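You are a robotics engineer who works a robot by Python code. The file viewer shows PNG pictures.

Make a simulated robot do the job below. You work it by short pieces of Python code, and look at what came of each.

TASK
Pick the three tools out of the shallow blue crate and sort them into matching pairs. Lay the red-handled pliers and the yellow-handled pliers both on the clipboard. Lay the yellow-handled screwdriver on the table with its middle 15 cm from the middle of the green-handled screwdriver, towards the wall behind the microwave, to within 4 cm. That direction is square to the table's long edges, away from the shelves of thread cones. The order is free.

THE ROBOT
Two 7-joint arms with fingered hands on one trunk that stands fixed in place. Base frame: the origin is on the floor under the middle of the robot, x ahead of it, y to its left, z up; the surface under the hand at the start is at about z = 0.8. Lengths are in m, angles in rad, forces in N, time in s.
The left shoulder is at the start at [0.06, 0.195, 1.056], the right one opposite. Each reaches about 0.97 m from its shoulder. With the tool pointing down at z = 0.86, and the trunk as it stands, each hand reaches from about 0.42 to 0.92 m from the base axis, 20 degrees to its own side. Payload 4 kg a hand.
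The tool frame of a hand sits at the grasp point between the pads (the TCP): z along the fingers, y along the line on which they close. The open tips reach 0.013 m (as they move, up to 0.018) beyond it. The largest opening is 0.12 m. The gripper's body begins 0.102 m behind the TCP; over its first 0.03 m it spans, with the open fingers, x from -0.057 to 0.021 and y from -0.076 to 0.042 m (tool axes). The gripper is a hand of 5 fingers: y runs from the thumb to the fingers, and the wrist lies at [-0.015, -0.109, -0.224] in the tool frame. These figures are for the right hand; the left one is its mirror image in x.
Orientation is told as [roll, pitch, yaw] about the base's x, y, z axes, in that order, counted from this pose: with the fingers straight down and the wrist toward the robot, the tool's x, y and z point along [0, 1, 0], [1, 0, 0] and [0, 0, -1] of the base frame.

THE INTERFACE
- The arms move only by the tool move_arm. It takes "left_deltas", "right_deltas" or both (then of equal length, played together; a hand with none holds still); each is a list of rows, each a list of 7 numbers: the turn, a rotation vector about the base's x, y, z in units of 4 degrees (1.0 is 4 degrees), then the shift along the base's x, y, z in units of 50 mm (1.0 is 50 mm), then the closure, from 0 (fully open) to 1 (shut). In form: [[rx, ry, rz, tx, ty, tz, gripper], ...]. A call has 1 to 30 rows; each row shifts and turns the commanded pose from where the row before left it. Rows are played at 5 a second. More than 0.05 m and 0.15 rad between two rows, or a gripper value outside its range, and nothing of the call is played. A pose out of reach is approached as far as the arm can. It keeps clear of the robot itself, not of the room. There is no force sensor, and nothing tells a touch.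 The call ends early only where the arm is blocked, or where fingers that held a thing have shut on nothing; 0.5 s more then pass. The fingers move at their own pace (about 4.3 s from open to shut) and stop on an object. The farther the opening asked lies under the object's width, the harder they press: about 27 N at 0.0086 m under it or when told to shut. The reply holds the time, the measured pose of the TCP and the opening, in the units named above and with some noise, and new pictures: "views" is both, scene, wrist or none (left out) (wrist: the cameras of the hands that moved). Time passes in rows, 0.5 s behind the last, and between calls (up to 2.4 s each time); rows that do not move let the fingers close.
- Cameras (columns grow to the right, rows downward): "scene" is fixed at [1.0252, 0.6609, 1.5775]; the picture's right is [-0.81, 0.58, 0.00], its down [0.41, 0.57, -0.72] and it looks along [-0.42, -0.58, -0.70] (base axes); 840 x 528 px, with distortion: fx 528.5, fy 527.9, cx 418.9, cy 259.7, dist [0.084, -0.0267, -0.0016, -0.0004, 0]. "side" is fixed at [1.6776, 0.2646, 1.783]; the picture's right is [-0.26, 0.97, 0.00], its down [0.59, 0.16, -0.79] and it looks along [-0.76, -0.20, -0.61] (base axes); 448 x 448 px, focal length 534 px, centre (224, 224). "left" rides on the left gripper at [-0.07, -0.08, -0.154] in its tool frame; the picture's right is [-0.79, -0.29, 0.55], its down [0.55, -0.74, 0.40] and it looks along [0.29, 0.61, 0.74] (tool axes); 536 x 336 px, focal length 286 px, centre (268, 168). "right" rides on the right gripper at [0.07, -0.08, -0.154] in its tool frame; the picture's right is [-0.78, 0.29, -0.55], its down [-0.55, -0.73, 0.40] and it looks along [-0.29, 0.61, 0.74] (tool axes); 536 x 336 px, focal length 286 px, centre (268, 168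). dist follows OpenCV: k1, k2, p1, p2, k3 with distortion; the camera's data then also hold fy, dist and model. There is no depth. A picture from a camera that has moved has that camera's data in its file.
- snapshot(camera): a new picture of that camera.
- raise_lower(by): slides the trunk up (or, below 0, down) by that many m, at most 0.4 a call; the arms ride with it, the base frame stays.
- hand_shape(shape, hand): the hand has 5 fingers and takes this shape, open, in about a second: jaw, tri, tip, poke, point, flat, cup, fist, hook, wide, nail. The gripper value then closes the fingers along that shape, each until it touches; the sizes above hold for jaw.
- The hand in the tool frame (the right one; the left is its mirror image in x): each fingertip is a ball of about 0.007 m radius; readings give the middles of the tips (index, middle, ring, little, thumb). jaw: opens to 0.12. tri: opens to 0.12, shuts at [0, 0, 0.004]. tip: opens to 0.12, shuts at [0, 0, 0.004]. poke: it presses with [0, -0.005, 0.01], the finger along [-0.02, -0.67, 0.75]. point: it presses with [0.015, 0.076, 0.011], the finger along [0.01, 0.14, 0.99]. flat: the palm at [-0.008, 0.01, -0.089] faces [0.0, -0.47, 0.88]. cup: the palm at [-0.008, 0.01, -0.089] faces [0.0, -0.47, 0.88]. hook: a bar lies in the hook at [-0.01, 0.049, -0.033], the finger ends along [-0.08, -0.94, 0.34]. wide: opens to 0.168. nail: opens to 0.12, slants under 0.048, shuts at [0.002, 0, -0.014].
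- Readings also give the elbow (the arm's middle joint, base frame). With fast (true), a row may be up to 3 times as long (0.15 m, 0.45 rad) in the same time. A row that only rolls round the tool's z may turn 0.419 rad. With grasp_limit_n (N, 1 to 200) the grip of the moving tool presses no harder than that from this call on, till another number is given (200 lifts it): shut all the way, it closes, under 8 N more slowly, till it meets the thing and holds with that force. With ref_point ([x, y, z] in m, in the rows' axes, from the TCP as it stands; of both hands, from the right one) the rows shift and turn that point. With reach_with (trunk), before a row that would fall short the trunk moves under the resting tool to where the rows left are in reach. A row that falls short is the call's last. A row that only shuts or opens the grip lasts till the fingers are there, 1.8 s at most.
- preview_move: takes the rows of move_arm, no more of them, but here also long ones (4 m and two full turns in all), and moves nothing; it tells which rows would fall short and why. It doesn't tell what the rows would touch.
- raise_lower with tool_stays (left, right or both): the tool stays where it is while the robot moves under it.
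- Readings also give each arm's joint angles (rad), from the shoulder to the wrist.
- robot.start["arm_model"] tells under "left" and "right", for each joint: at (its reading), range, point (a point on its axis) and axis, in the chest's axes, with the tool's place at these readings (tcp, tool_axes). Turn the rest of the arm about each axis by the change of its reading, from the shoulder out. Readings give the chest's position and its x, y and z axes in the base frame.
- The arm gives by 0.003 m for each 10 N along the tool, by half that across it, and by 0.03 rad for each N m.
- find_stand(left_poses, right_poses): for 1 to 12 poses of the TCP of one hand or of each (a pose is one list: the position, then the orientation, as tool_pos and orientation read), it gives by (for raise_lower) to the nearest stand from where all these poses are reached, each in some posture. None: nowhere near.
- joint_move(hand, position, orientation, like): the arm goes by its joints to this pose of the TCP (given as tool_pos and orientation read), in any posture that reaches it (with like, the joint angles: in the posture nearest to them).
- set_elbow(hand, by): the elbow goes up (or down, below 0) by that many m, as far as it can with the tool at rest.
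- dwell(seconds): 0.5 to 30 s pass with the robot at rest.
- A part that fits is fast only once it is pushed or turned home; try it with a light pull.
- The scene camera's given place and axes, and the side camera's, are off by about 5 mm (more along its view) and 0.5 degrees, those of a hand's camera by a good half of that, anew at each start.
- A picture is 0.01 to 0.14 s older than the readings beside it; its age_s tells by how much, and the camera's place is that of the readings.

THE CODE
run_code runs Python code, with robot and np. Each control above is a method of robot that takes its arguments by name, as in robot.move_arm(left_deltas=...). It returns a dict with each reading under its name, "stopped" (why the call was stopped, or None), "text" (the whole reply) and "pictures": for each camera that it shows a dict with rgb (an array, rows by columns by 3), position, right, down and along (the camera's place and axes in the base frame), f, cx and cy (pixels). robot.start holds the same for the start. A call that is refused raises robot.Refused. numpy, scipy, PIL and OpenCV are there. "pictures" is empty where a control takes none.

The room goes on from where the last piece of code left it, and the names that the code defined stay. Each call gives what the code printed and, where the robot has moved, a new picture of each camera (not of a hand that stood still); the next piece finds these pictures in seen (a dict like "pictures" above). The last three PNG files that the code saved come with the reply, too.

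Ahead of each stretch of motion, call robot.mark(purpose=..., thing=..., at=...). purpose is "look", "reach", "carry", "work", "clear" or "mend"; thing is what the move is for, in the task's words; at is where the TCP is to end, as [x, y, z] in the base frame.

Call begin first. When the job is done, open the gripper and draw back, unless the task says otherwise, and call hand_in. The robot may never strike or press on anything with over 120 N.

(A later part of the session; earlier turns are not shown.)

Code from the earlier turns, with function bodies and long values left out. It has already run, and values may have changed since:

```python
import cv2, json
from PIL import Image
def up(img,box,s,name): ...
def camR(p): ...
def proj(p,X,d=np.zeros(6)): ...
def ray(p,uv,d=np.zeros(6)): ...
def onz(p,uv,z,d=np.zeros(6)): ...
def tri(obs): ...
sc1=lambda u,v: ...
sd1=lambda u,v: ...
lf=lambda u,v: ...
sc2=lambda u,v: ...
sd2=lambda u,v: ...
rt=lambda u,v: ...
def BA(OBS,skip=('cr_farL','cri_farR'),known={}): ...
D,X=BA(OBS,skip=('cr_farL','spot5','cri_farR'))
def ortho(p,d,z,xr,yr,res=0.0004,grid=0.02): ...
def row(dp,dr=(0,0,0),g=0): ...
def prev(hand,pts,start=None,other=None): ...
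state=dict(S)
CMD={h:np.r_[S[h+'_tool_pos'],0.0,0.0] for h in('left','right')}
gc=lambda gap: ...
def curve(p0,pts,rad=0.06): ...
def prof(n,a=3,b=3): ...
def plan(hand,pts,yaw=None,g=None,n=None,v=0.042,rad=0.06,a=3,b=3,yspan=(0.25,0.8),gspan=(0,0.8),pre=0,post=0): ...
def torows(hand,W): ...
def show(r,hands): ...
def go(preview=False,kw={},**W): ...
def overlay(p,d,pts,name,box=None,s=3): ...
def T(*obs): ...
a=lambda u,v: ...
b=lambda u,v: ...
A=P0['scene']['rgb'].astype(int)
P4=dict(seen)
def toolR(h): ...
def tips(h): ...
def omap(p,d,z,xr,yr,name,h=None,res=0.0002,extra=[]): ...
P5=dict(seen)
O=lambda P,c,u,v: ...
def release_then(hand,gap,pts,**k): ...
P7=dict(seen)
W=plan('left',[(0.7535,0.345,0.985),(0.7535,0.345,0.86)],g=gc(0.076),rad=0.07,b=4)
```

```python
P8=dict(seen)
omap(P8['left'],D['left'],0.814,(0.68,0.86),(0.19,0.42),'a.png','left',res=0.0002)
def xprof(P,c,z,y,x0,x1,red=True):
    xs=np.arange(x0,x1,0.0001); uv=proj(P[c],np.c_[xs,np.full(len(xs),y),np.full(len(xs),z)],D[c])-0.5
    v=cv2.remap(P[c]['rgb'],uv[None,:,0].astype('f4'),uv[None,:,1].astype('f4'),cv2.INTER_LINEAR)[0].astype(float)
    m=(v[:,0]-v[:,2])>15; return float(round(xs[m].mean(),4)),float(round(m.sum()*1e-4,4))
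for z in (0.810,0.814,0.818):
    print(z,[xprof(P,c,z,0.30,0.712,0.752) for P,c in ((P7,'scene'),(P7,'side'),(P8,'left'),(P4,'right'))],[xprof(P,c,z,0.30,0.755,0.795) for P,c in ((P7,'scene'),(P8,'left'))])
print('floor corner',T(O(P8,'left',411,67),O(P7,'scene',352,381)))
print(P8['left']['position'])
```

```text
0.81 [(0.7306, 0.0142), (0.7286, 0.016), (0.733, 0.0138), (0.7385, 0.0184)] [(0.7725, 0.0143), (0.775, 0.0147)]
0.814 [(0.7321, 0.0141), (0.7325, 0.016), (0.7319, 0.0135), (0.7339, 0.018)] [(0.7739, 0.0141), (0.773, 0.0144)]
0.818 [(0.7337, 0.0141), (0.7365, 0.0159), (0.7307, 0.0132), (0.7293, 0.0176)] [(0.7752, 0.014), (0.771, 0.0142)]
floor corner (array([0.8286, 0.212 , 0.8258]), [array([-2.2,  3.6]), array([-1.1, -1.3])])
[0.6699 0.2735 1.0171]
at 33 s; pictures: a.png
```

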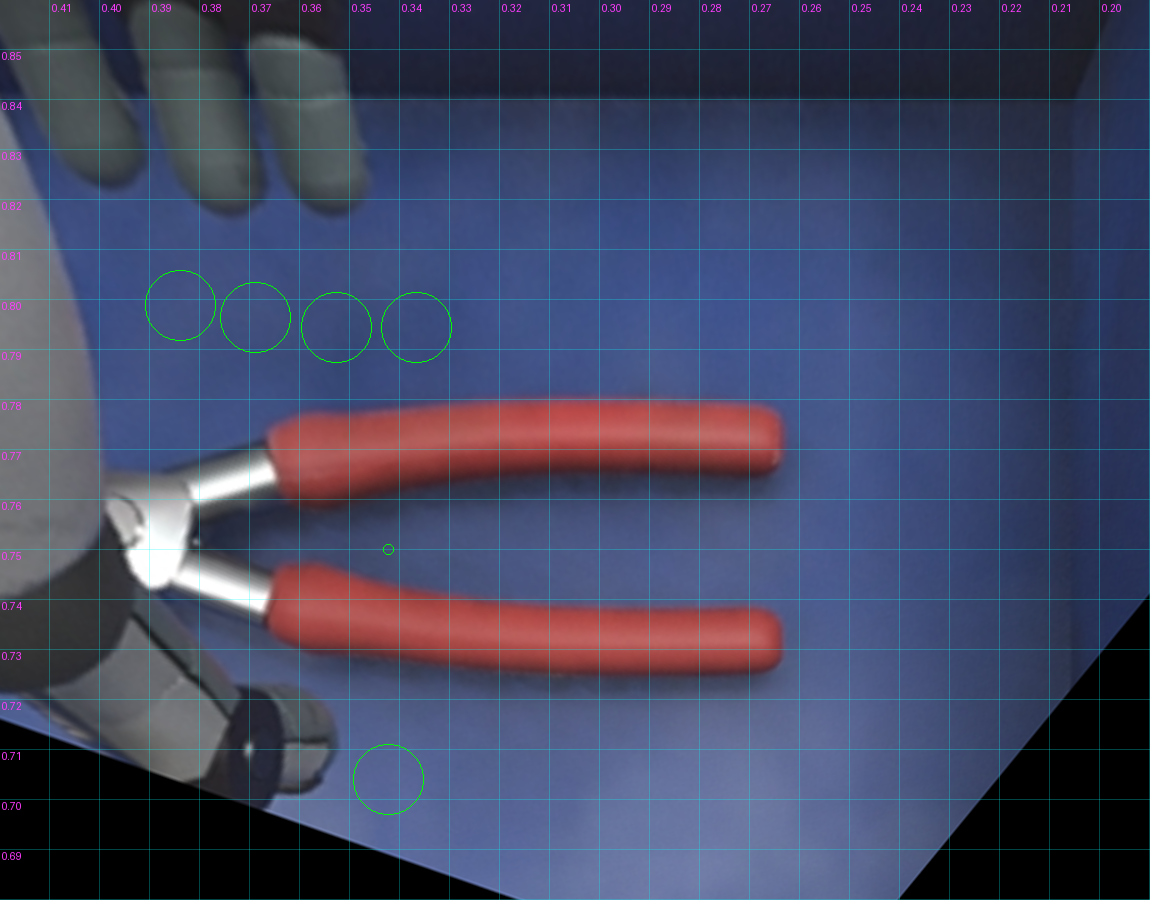

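```python
def to_meas(h,p): return CMD[h][:3]+np.array(p)-np.array(state[h+'_tool_pos'])
W=plan('left',[to_meas('left',(0.7532,0.3445,0.8178))],g=gc(0.066),n=5,a=1.5,b=3)
W=np.vstack([W,np.r_[W[-1,:4],1.0]])
r=go(left=W,kw=dict(grasp_limit_n=10))
```

```text
t 36.0 stopped None
left [0.7549, 0.3451, 0.8171] [-0.001, 0.002, 0.003] gap 0.0435 cmd [0.7566 0.3473 0.8148 0.     1.    ]
  tips [[-0.0064, 0.0285, 0.005], [0.0114, 0.0274, 0.0035], [0.0273, 0.022, 0.0004], [0.0423, 0.0242, -0.0148], [-0.0007, -0.0307, 0.0031]]
  q [0.04, 0.857, -0.202, 1.361, -0.209, 0.243, -0.051] elbow [0.3502, 0.2804, 1.2382]
at 36 s; pictures: scene, left, side
```

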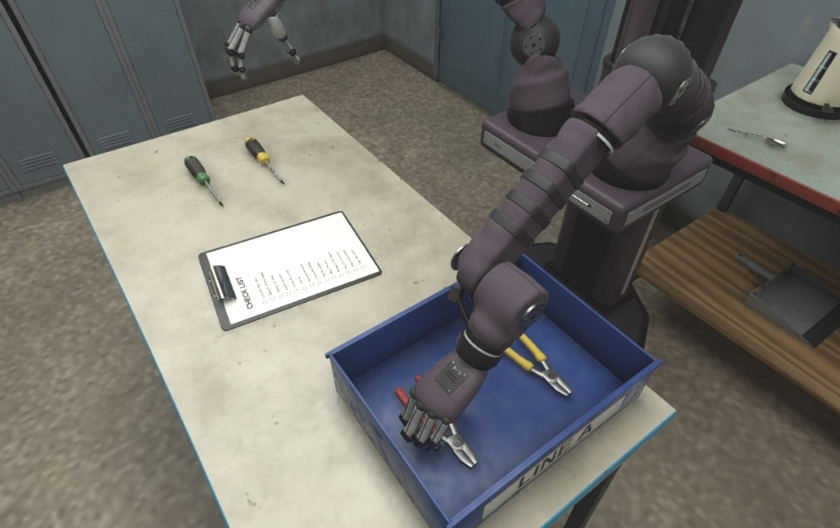

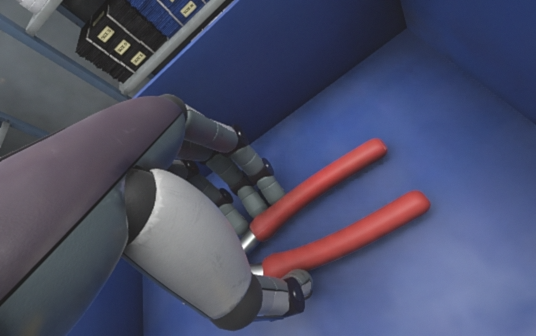

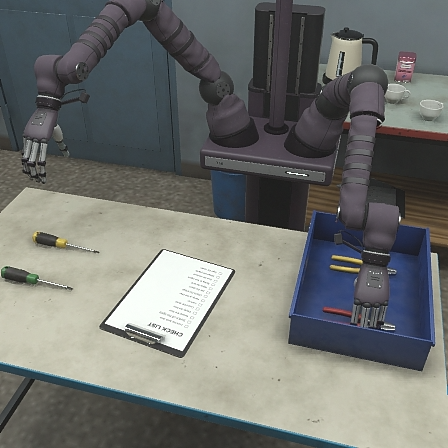

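```python
P9=dict(seen); G9=dict(state)
robot.mark(purpose='carry',thing='red-handled pliers',at=[0.797,-0.119,0.818])
W=plan('left',[CMD['left'][:3]+[0,0,0.05]],n=5,a=3,b=1)
r=go(left=W)
```

```text
t 37.5 stopped None
left [0.7543, 0.3468, 0.8669] [-0.001, 0.002, 0.001] gap 0.0428 cmd [0.7566 0.3473 0.8648 0.     1.    ]
  tips [[-0.0064, 0.0285, 0.005], [0.0102, 0.028, 0.005], [0.0273, 0.022, 0.0004], [0.0423, 0.0242, -0.0148], [-0.0007, -0.0307, 0.0031]]
  q [0.014, 0.775, -0.202, 1.365, -0.215, 0.325, -0.045] elbow [0.3282, 0.2817, 1.2644]
at 37 s; pictures: scene, left, side
```

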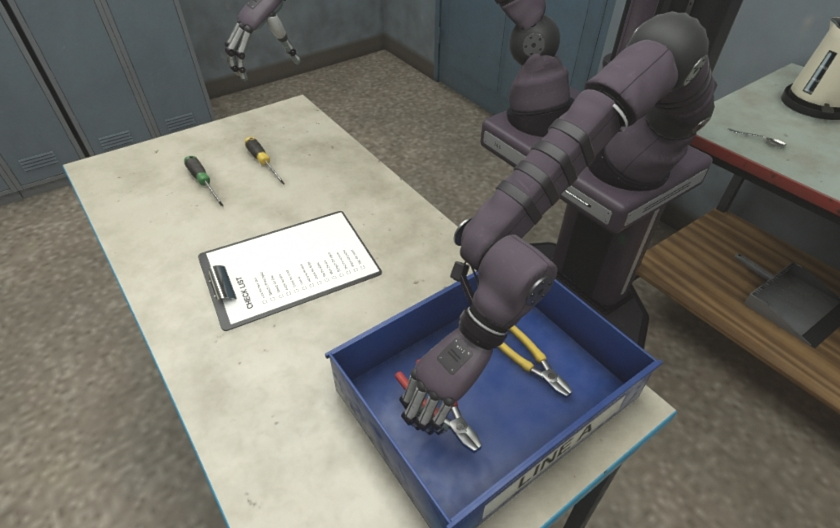

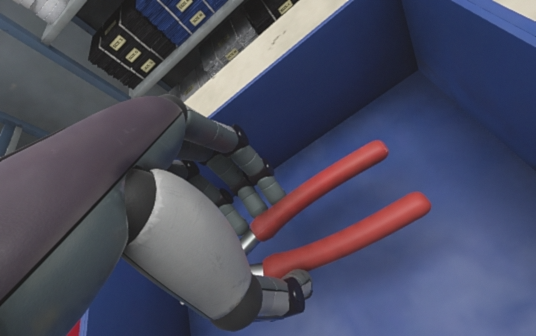

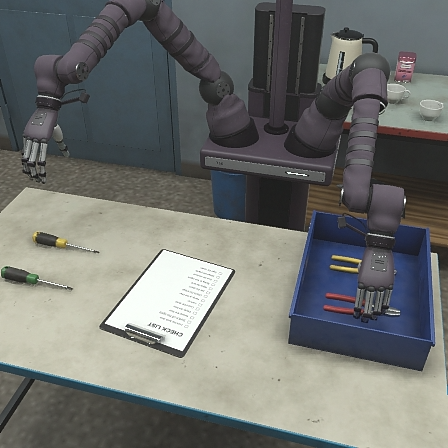

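```python
off=CMD['left'][:3]-np.array(state['left_tool_pos'])
pts=np.array([(0.7545,0.345,0.96),(0.772,0.07,0.955),(0.792,-0.118,0.885),(0.792,-0.118,0.83)])+off
W=plan('left',pts,yaw=-0.148,rad=[0.045,0.07,0.04],v=0.038,a=3,b=5,yspan=(0.2,0.85))
if len(W)<=30 and go(preview=True,left=W): r=go(left=W)
```

```text
20 rows: every row is in reach
t 42.0 stopped None
left [0.7924, -0.1176, 0.8282] [-0.001, -0.002, -0.145] gap 0.0422 cmd [ 0.7943 -0.1175  0.8279 -0.148   1.    ]
  tips [[-0.0064, 0.0285, 0.005], [0.0114, 0.0286, 0.0039], [0.0273, 0.022, 0.0004], [0.0423, 0.0242, -0.0148], [-0.0007, -0.0307, 0.0031]]
  q [-0.625, 1.368, -0.365, 0.866, -0.356, 0.517, 0.644] elbow [0.3532, 0.0252, 1.158]
at 42 s; pictures: scene, left, side
```

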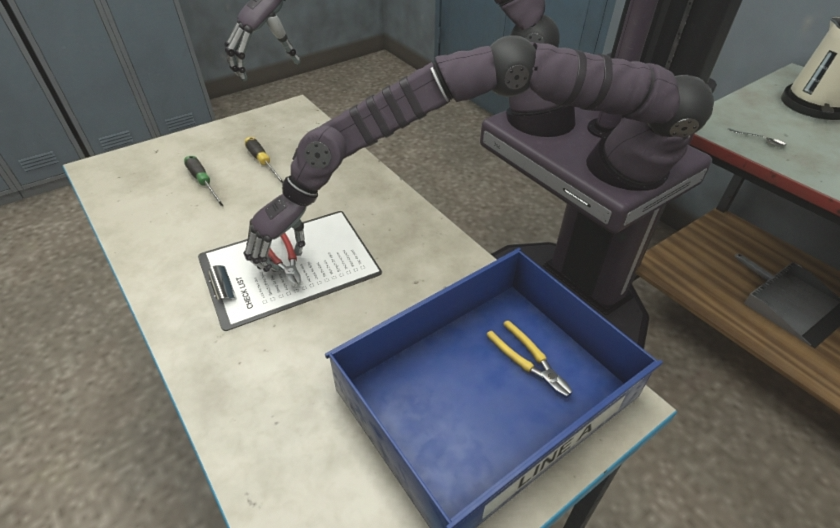

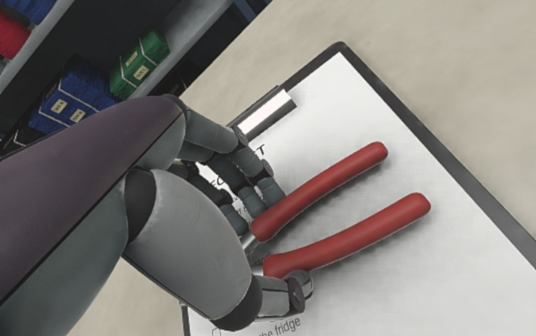

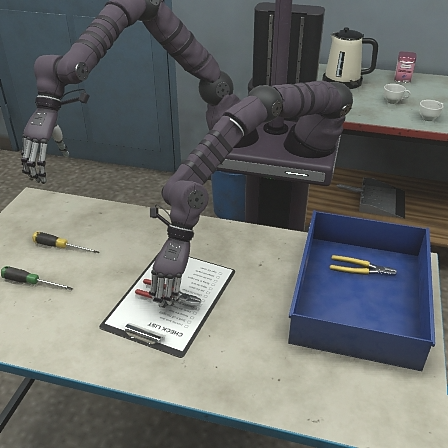

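```python
W=plan('left',[to_meas('left',(0.7924,-0.1176,0.8180))],n=3,a=1,b=2)
r=go(left=W)
if not r['stopped'] and r['left_tool_pos'][2]<0.8205:
    robot.mark(purpose='clear',thing='red-handled pliers',at=[0.792,-0.118,0.868])
    r=go(left=release_then('left',0.068,[CMD['left'][:3]+[0,0,0.05]],n=3,a=2,b=1,g=gc(0.076)))
```

```text
t 43.7 stopped None
left [0.7928, -0.117, 0.8174] [-0.002, -0.002, -0.145] gap 0.0416 cmd [ 0.7943 -0.1175  0.8177 -0.148   1.    ]
  tips [[-0.0064, 0.0285, 0.005], [0.011, 0.0271, 0.0038], [0.0273, 0.022, 0.0004], [0.0423, 0.0242, -0.0148], [0.0003, -0.0314, 0.0041]]
  q [-0.623, 1.381, -0.37, 0.873, -0.356, 0.497, 0.649] elbow [0.3537, 0.0236, 1.1523]
t 45.8 stopped None
left [0.7916, -0.1172, 0.8683] [-0.002, -0.002, -0.145] gap 0.076 cmd [ 0.7943 -0.1175  0.8677 -0.148   0.3667]
  tips [[-0.006, 0.0455, 0.0052], [0.0107, 0.0448, 0.0051], [0.028, 0.0451, -0.0002], [0.0419, 0.0483, -0.0147], [-0.0003, -0.0459, 0.0038]]
  q [-0.637, 1.304, -0.347, 0.871, -0.354, 0.574, 0.616] elbow [0.349, 0.0293, 1.1743]
at 46 s; pictures: scene, left, side
```

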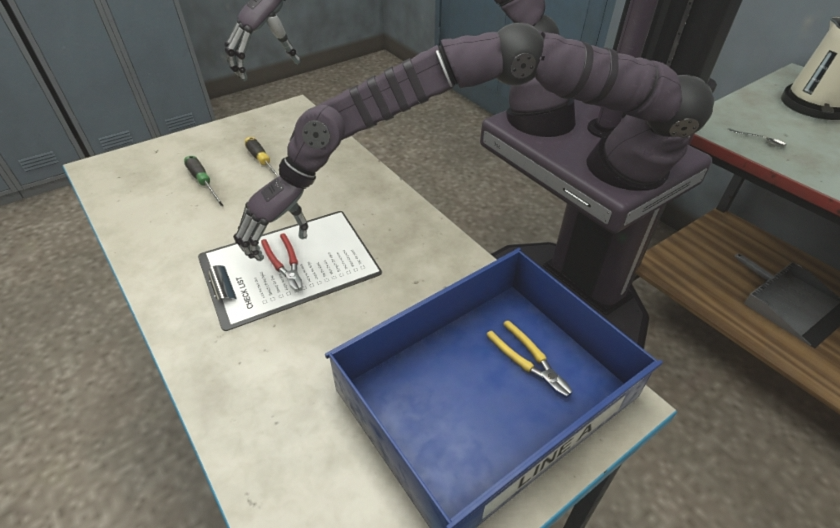

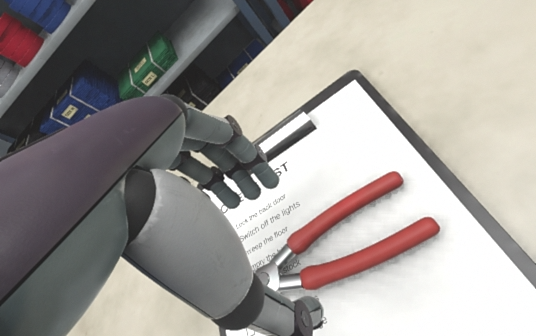

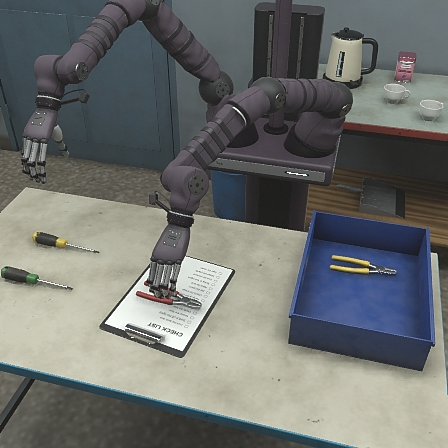

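```python
robot.mark(purpose='reach',thing='yellow-handled pliers',at=[0.554,0.345,0.818])
off=CMD['left'][:3]-np.array(state['left_tool_pos'])
pts=np.array([(0.72,0.03,0.955),(0.554,0.345,0.955),(0.554,0.345,0.855)])+off
W=plan('left',pts,yaw=0.0,rad=[0.08,0.07],v=0.042,a=2,b=4,yspan=(0.05,0.75))
if len(W)<=30 and go(preview=True,left=W): r=go(left=W)
```

```text
18 rows: every row is in reach
t 50.8 stopped None
left [0.5548, 0.344, 0.8555] [0.001, -0.001, 0.001] gap 0.076 cmd [0.5567 0.3447 0.8544 0.     0.3667]
  tips [[-0.006, 0.0455, 0.0052], [0.0107, 0.0448, 0.0051], [0.028, 0.0451, -0.0002], [0.0419, 0.0483, -0.0147], [-0.0003, -0.0459, 0.0038]]
  q [-0.25, 0.386, -0.532, 2.176, -0.351, -0.089, 0.061] elbow [0.2238, 0.2839, 1.3581]
at 51 s; pictures: scene, left, side
```

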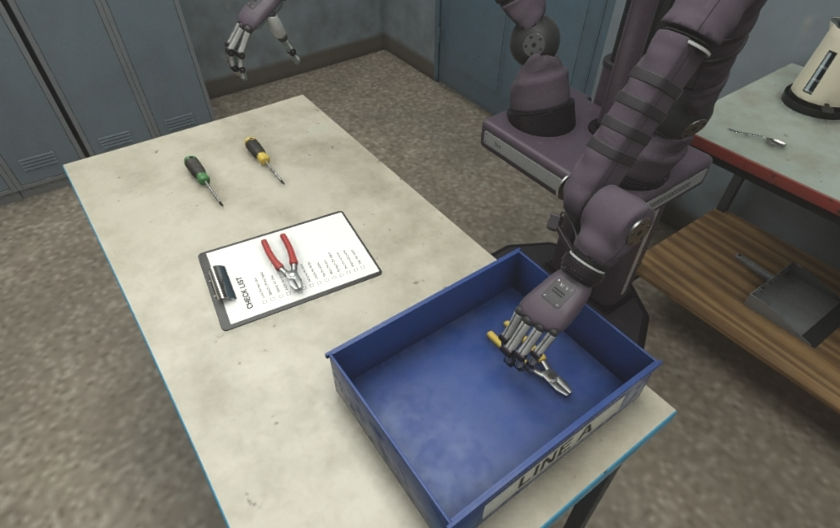

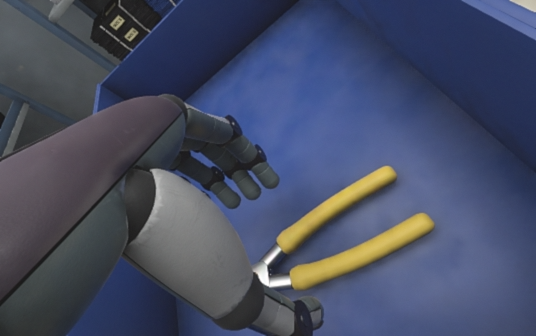

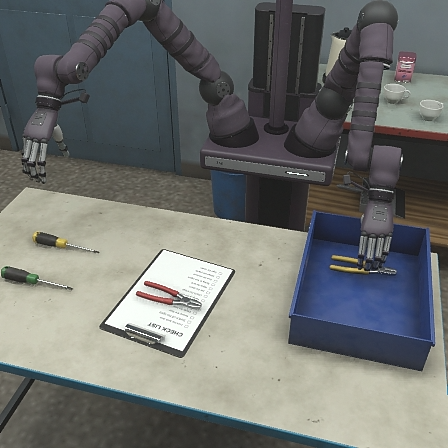

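```python
P10=dict(seen)
omap(P10['left'],D['left'],0.814,(0.47,0.64),(0.22,0.42),'a.png','left',res=0.0002)
print(xprof(P10,'left',0.8137,0.30,0.512,0.552),xprof(P10,'left',0.8137,0.30,0.555,0.595))
```

```text
(0.5316, 0.0136) (0.5726, 0.0148)
at 51 s; pictures: a.png
```

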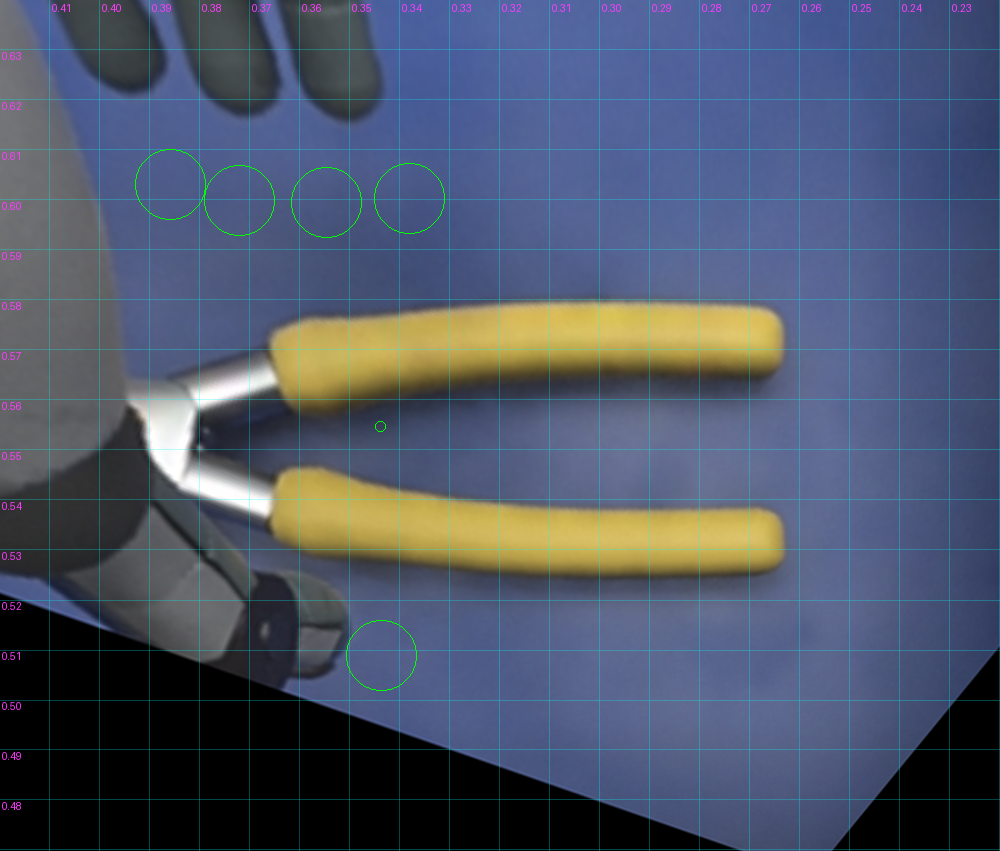

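```python
W=plan('left',[to_meas('left',(0.5535,0.3448,0.8176))],g=gc(0.066),n=5,a=1.5,b=3)
W=np.vstack([W,np.r_[W[-1,:4],1.0]])
r=go(left=W,kw=dict(grasp_limit_n=10))
```

```text
t 53.9 stopped None
left [0.5548, 0.3464, 0.8178] [0.001, -0.001, 0.001] gap 0.0415 cmd [0.5554 0.3455 0.8165 0.     1.    ]
  tips [[-0.0065, 0.0269, 0.0054], [0.0105, 0.0266, 0.0055], [0.0268, 0.0208, -0.0004], [0.0418, 0.0233, -0.0152], [-0.0003, -0.0321, 0.0041]]
  q [-0.183, 0.478, -0.499, 2.18, -0.346, -0.192, 0.058] elbow [0.2529, 0.2789, 1.3421]
at 54 s; pictures: scene, left, side
```

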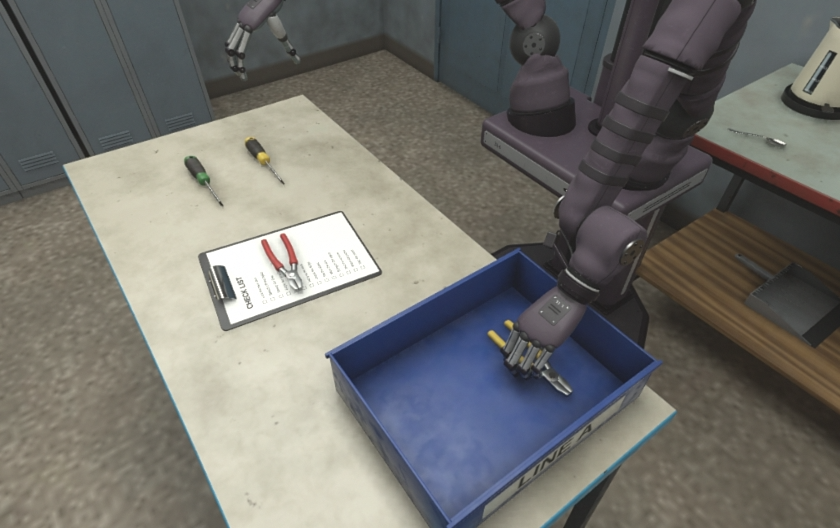

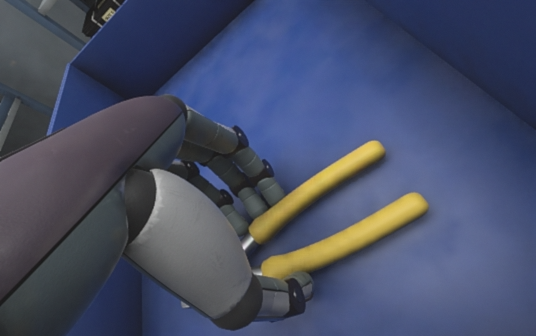

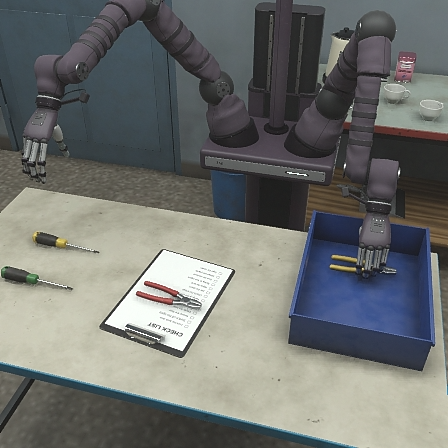

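```python
robot.mark(purpose='carry',thing='yellow-handled pliers',at=[0.697,-0.103,0.818])
W=plan('left',[CMD['left'][:3]+[0,0,0.05]],n=5,a=3,b=1)
r=go(left=W)
```

```text
t 55.3 stopped None
left [0.5535, 0.344, 0.8668] [0.001, -0.001, 0.001] gap 0.0407 cmd [0.5554 0.3455 0.8665 0.     1.    ]
  tips [[-0.0065, 0.0269, 0.0054], [0.0105, 0.0266, 0.0055], [0.0268, 0.0208, -0.0004], [0.0418, 0.0233, -0.0152], [-0.0003, -0.0321, 0.0041]]
  q [-0.267, 0.354, -0.543, 2.176, -0.342, -0.056, 0.047] elbow [0.212, 0.283, 1.3641]
at 55 s; pictures: scene, left, side
```

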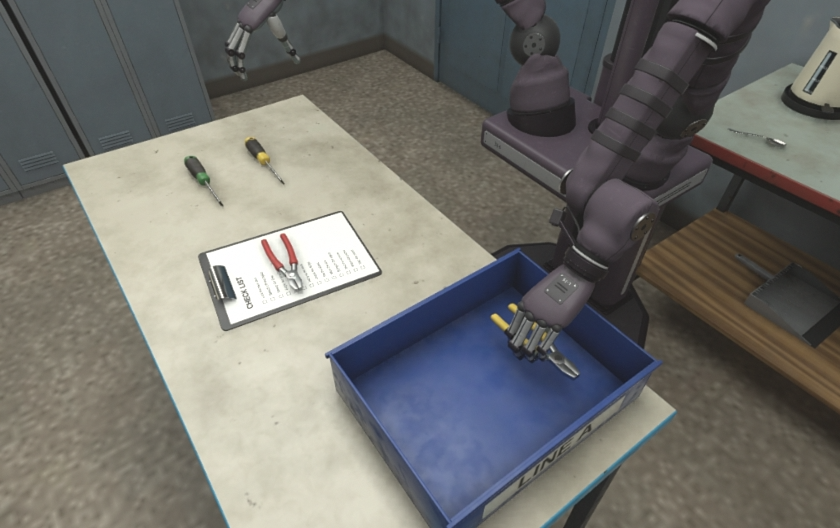

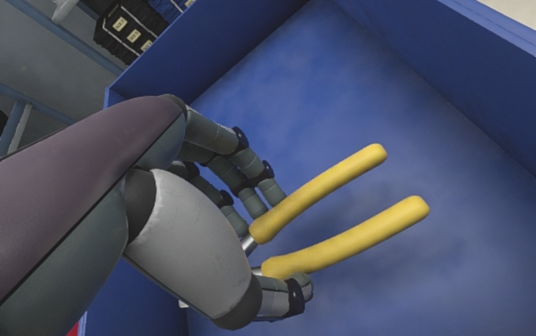

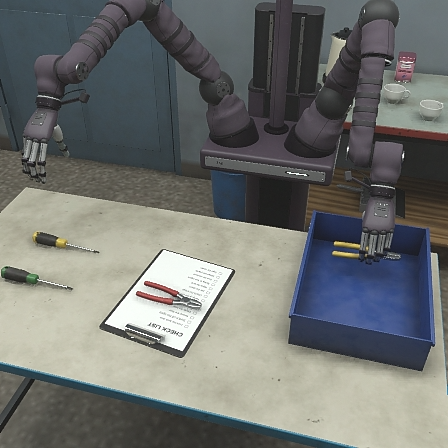

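```python
off=CMD['left'][:3]-np.array(state['left_tool_pos'])
pts=np.array([(0.556,0.343,0.96),(0.64,0.07,0.955),(0.70,-0.103,0.89),(0.70,-0.103,0.829)])+off
W=plan('left',pts,yaw=-0.148,rad=[0.045,0.07,0.04],v=0.038,a=3,b=5,yspan=(0.2,0.85))
if len(W)<=30 and go(preview=True,left=W): r=go(left=W)
```

```text
20 rows: every row is in reach
t 59.8 stopped None
left [0.6995, -0.1051, 0.8285] [0.001, -0.004, -0.147] gap 0.0403 cmd [ 0.7019 -0.1015  0.8287 -0.148   1.    ]
  tips [[-0.0065, 0.0269, 0.0054], [0.0105, 0.0266, 0.0055], [0.0268, 0.0208, -0.0004], [0.0418, 0.0233, -0.0152], [0.0013, -0.0319, 0.004]]
  q [-0.895, 1.178, -0.571, 1.445, -0.272, 0.22, 0.747] elbow [0.287, -0.005, 1.2417]
at 60 s; pictures: scene, left, side
```

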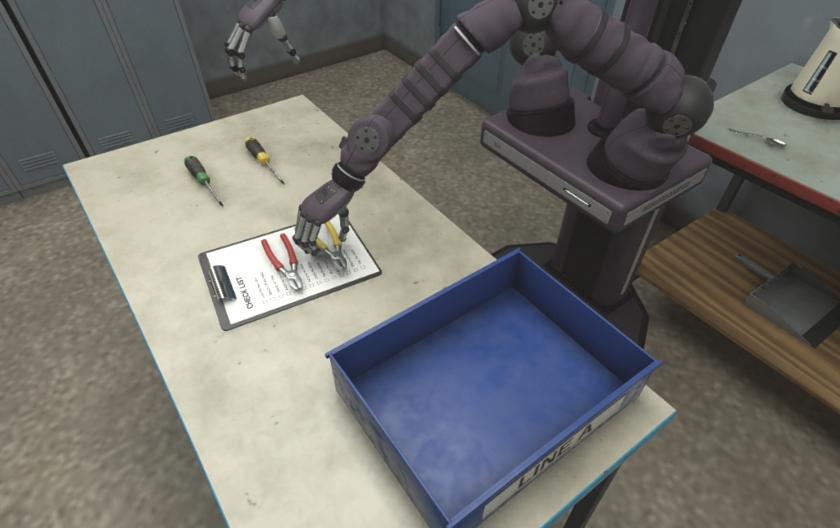

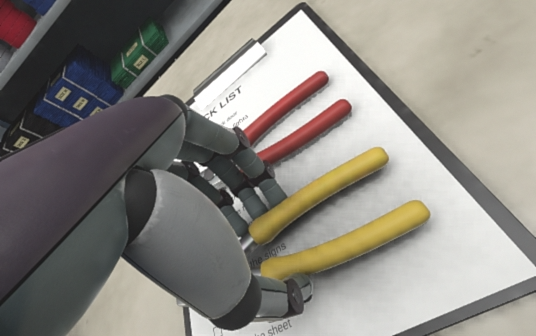

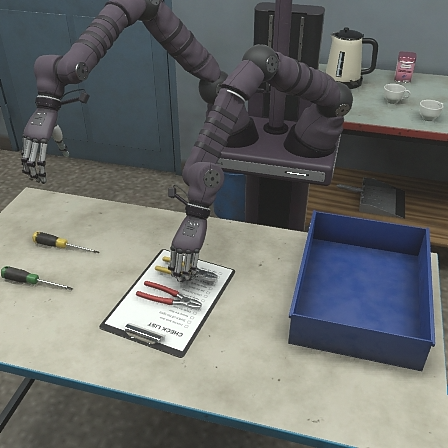

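```python
W=plan('left',[to_meas('left',(0.6995,-0.1045,0.8180))],n=3,a=1,b=2)
r=go(left=W)
if not r['stopped'] and r['left_tool_pos'][2]<0.8205:
    robot.mark(purpose='clear',thing='yellow-handled pliers',at=[0.60,0.08,1.05])
    W=release_then('left',0.066,[CMD['left'][:3]+[0,0,0.11],(0.60,0.08,1.05)],g=0.0,gspan=(0.15,0.9),yaw=0.0,rad=0.05)
    if go(preview=True,left=W): r=go(left=W)
```

```text
t 60.8 stopped None
left [0.7003, -0.1022, 0.8198] [0.001, -0.002, -0.147] gap 0.0403 cmd [ 0.7019 -0.1009  0.8182 -0.148   1.    ]
  tips [[-0.0065, 0.0269, 0.0054], [0.0105, 0.0266, 0.0055], [0.0268, 0.0208, -0.0004], [0.0418, 0.0233, -0.0152], [0.0003, -0.032, 0.0041]]
  q [-0.888, 1.196, -0.571, 1.442, -0.271, 0.208, 0.749] elbow [0.2897, -0.0072, 1.2344]
12 rows: every row is in reach
t 64.5 stopped None
left [0.5992, 0.0782, 1.0504] [0.004, 0.001, 0.0] gap 0.116 cmd [0.6  0.08 1.05 0.   0.  ]
  tips [[-0.0058, 0.0675, 0.0051], [0.0112, 0.0675, 0.0046], [0.0273, 0.0681, -0.0002], [0.0426, 0.0691, -0.0184], [-0.0001, -0.0666, 0.0014]]
  q [-1.218, 0.469, -0.904, 1.916, -0.405, 0.466, 0.667] elbow [0.151, 0.1486, 1.3949]
at 64 s; pictures: scene, left, side
```

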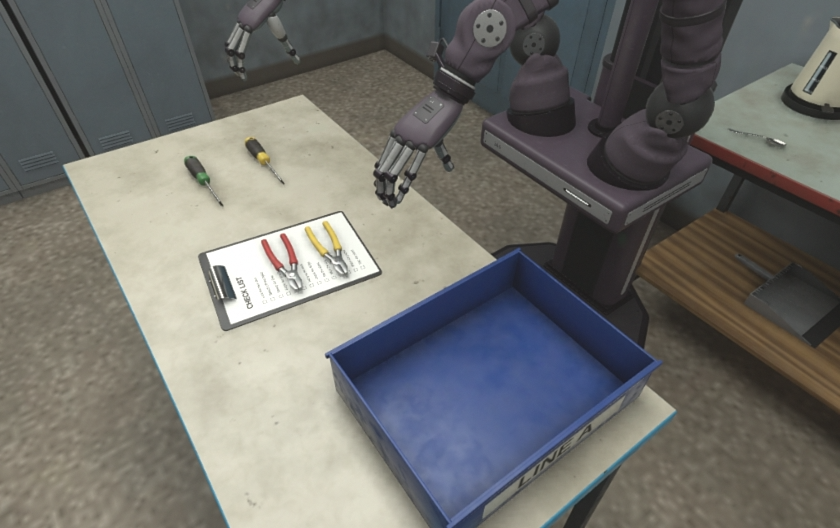

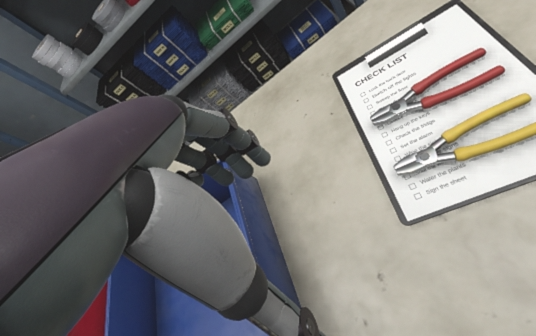

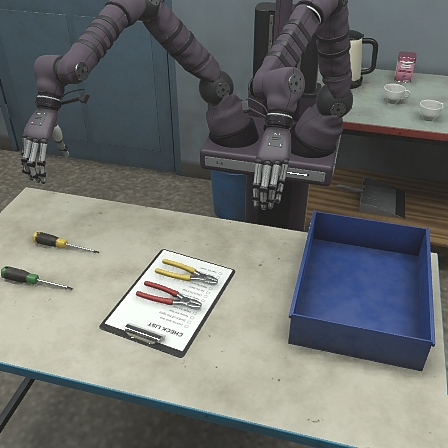

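```python
PF=dict(seen); PF['right']=robot.snapshot(camera='right')['pictures']['right']
omap(PF['scene'],D['scene'],0.811,(0.58,0.98),(-0.63,0.06),'a.png',res=0.0005)
omap(PF['right'],D['right'],0.813,(0.62,0.88),(-0.61,-0.33),'b.png',res=0.0003)
Image.fromarray(np.clip(128+(PF['scene']['rgb'].astype(int)-A),0,255).astype('u1')).save('c.png')
```

```text
at 64 s; pictures: a.png, b.png, c.png
```

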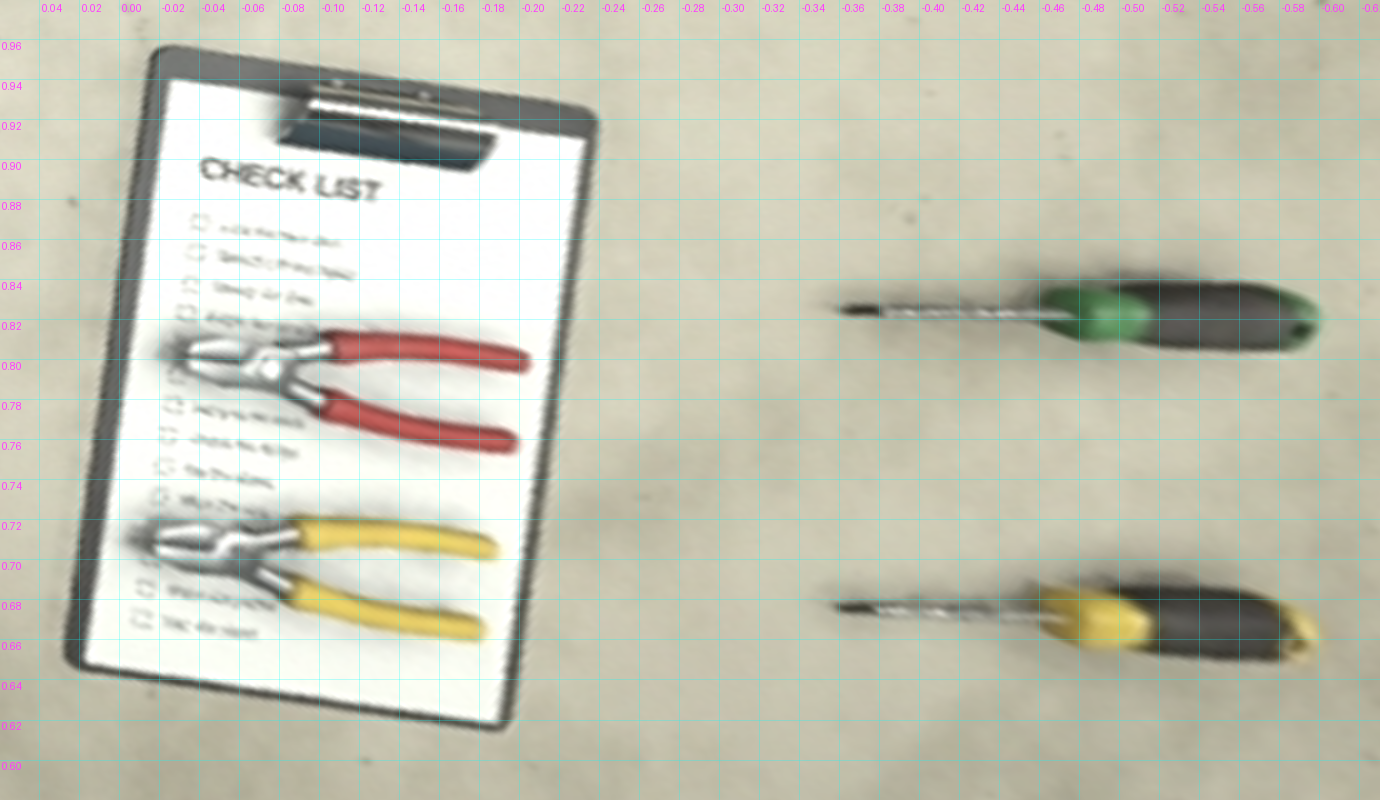

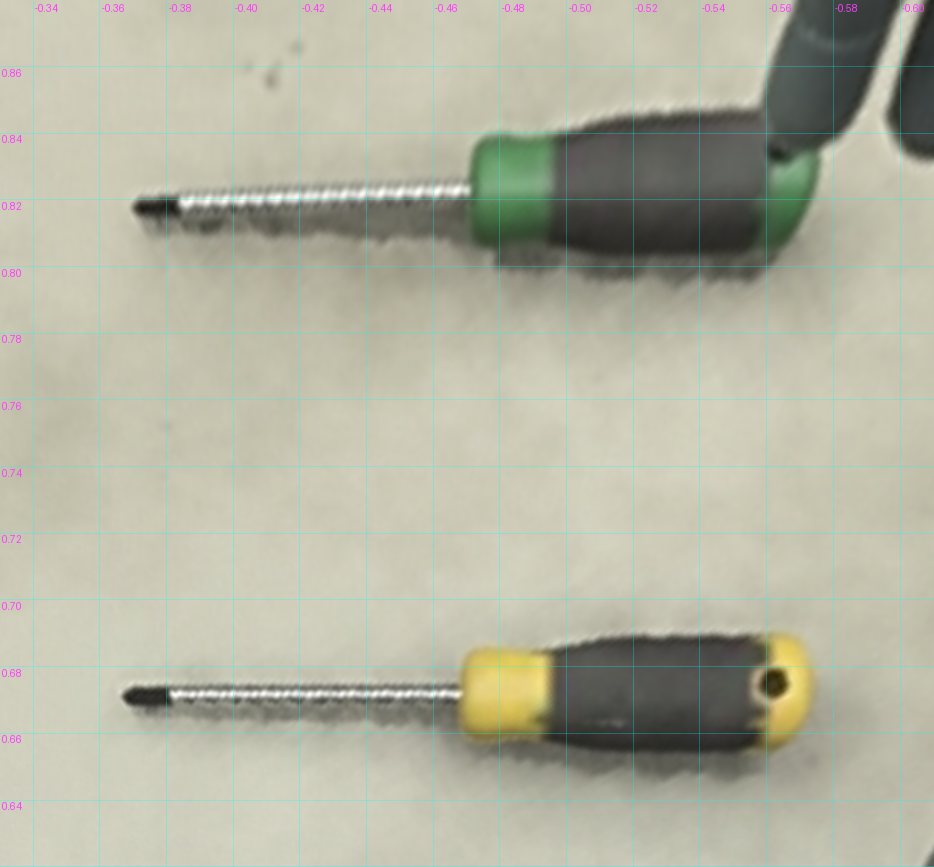

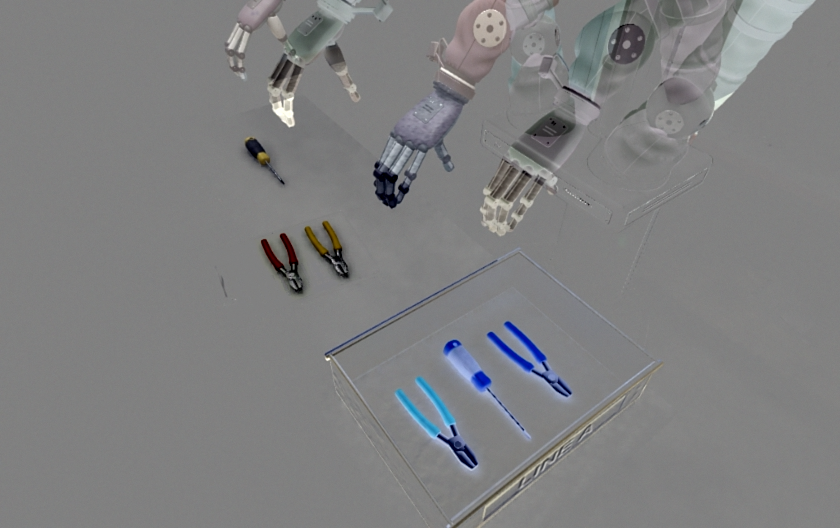

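Request:
hand_in()

```text
Handed in.
```

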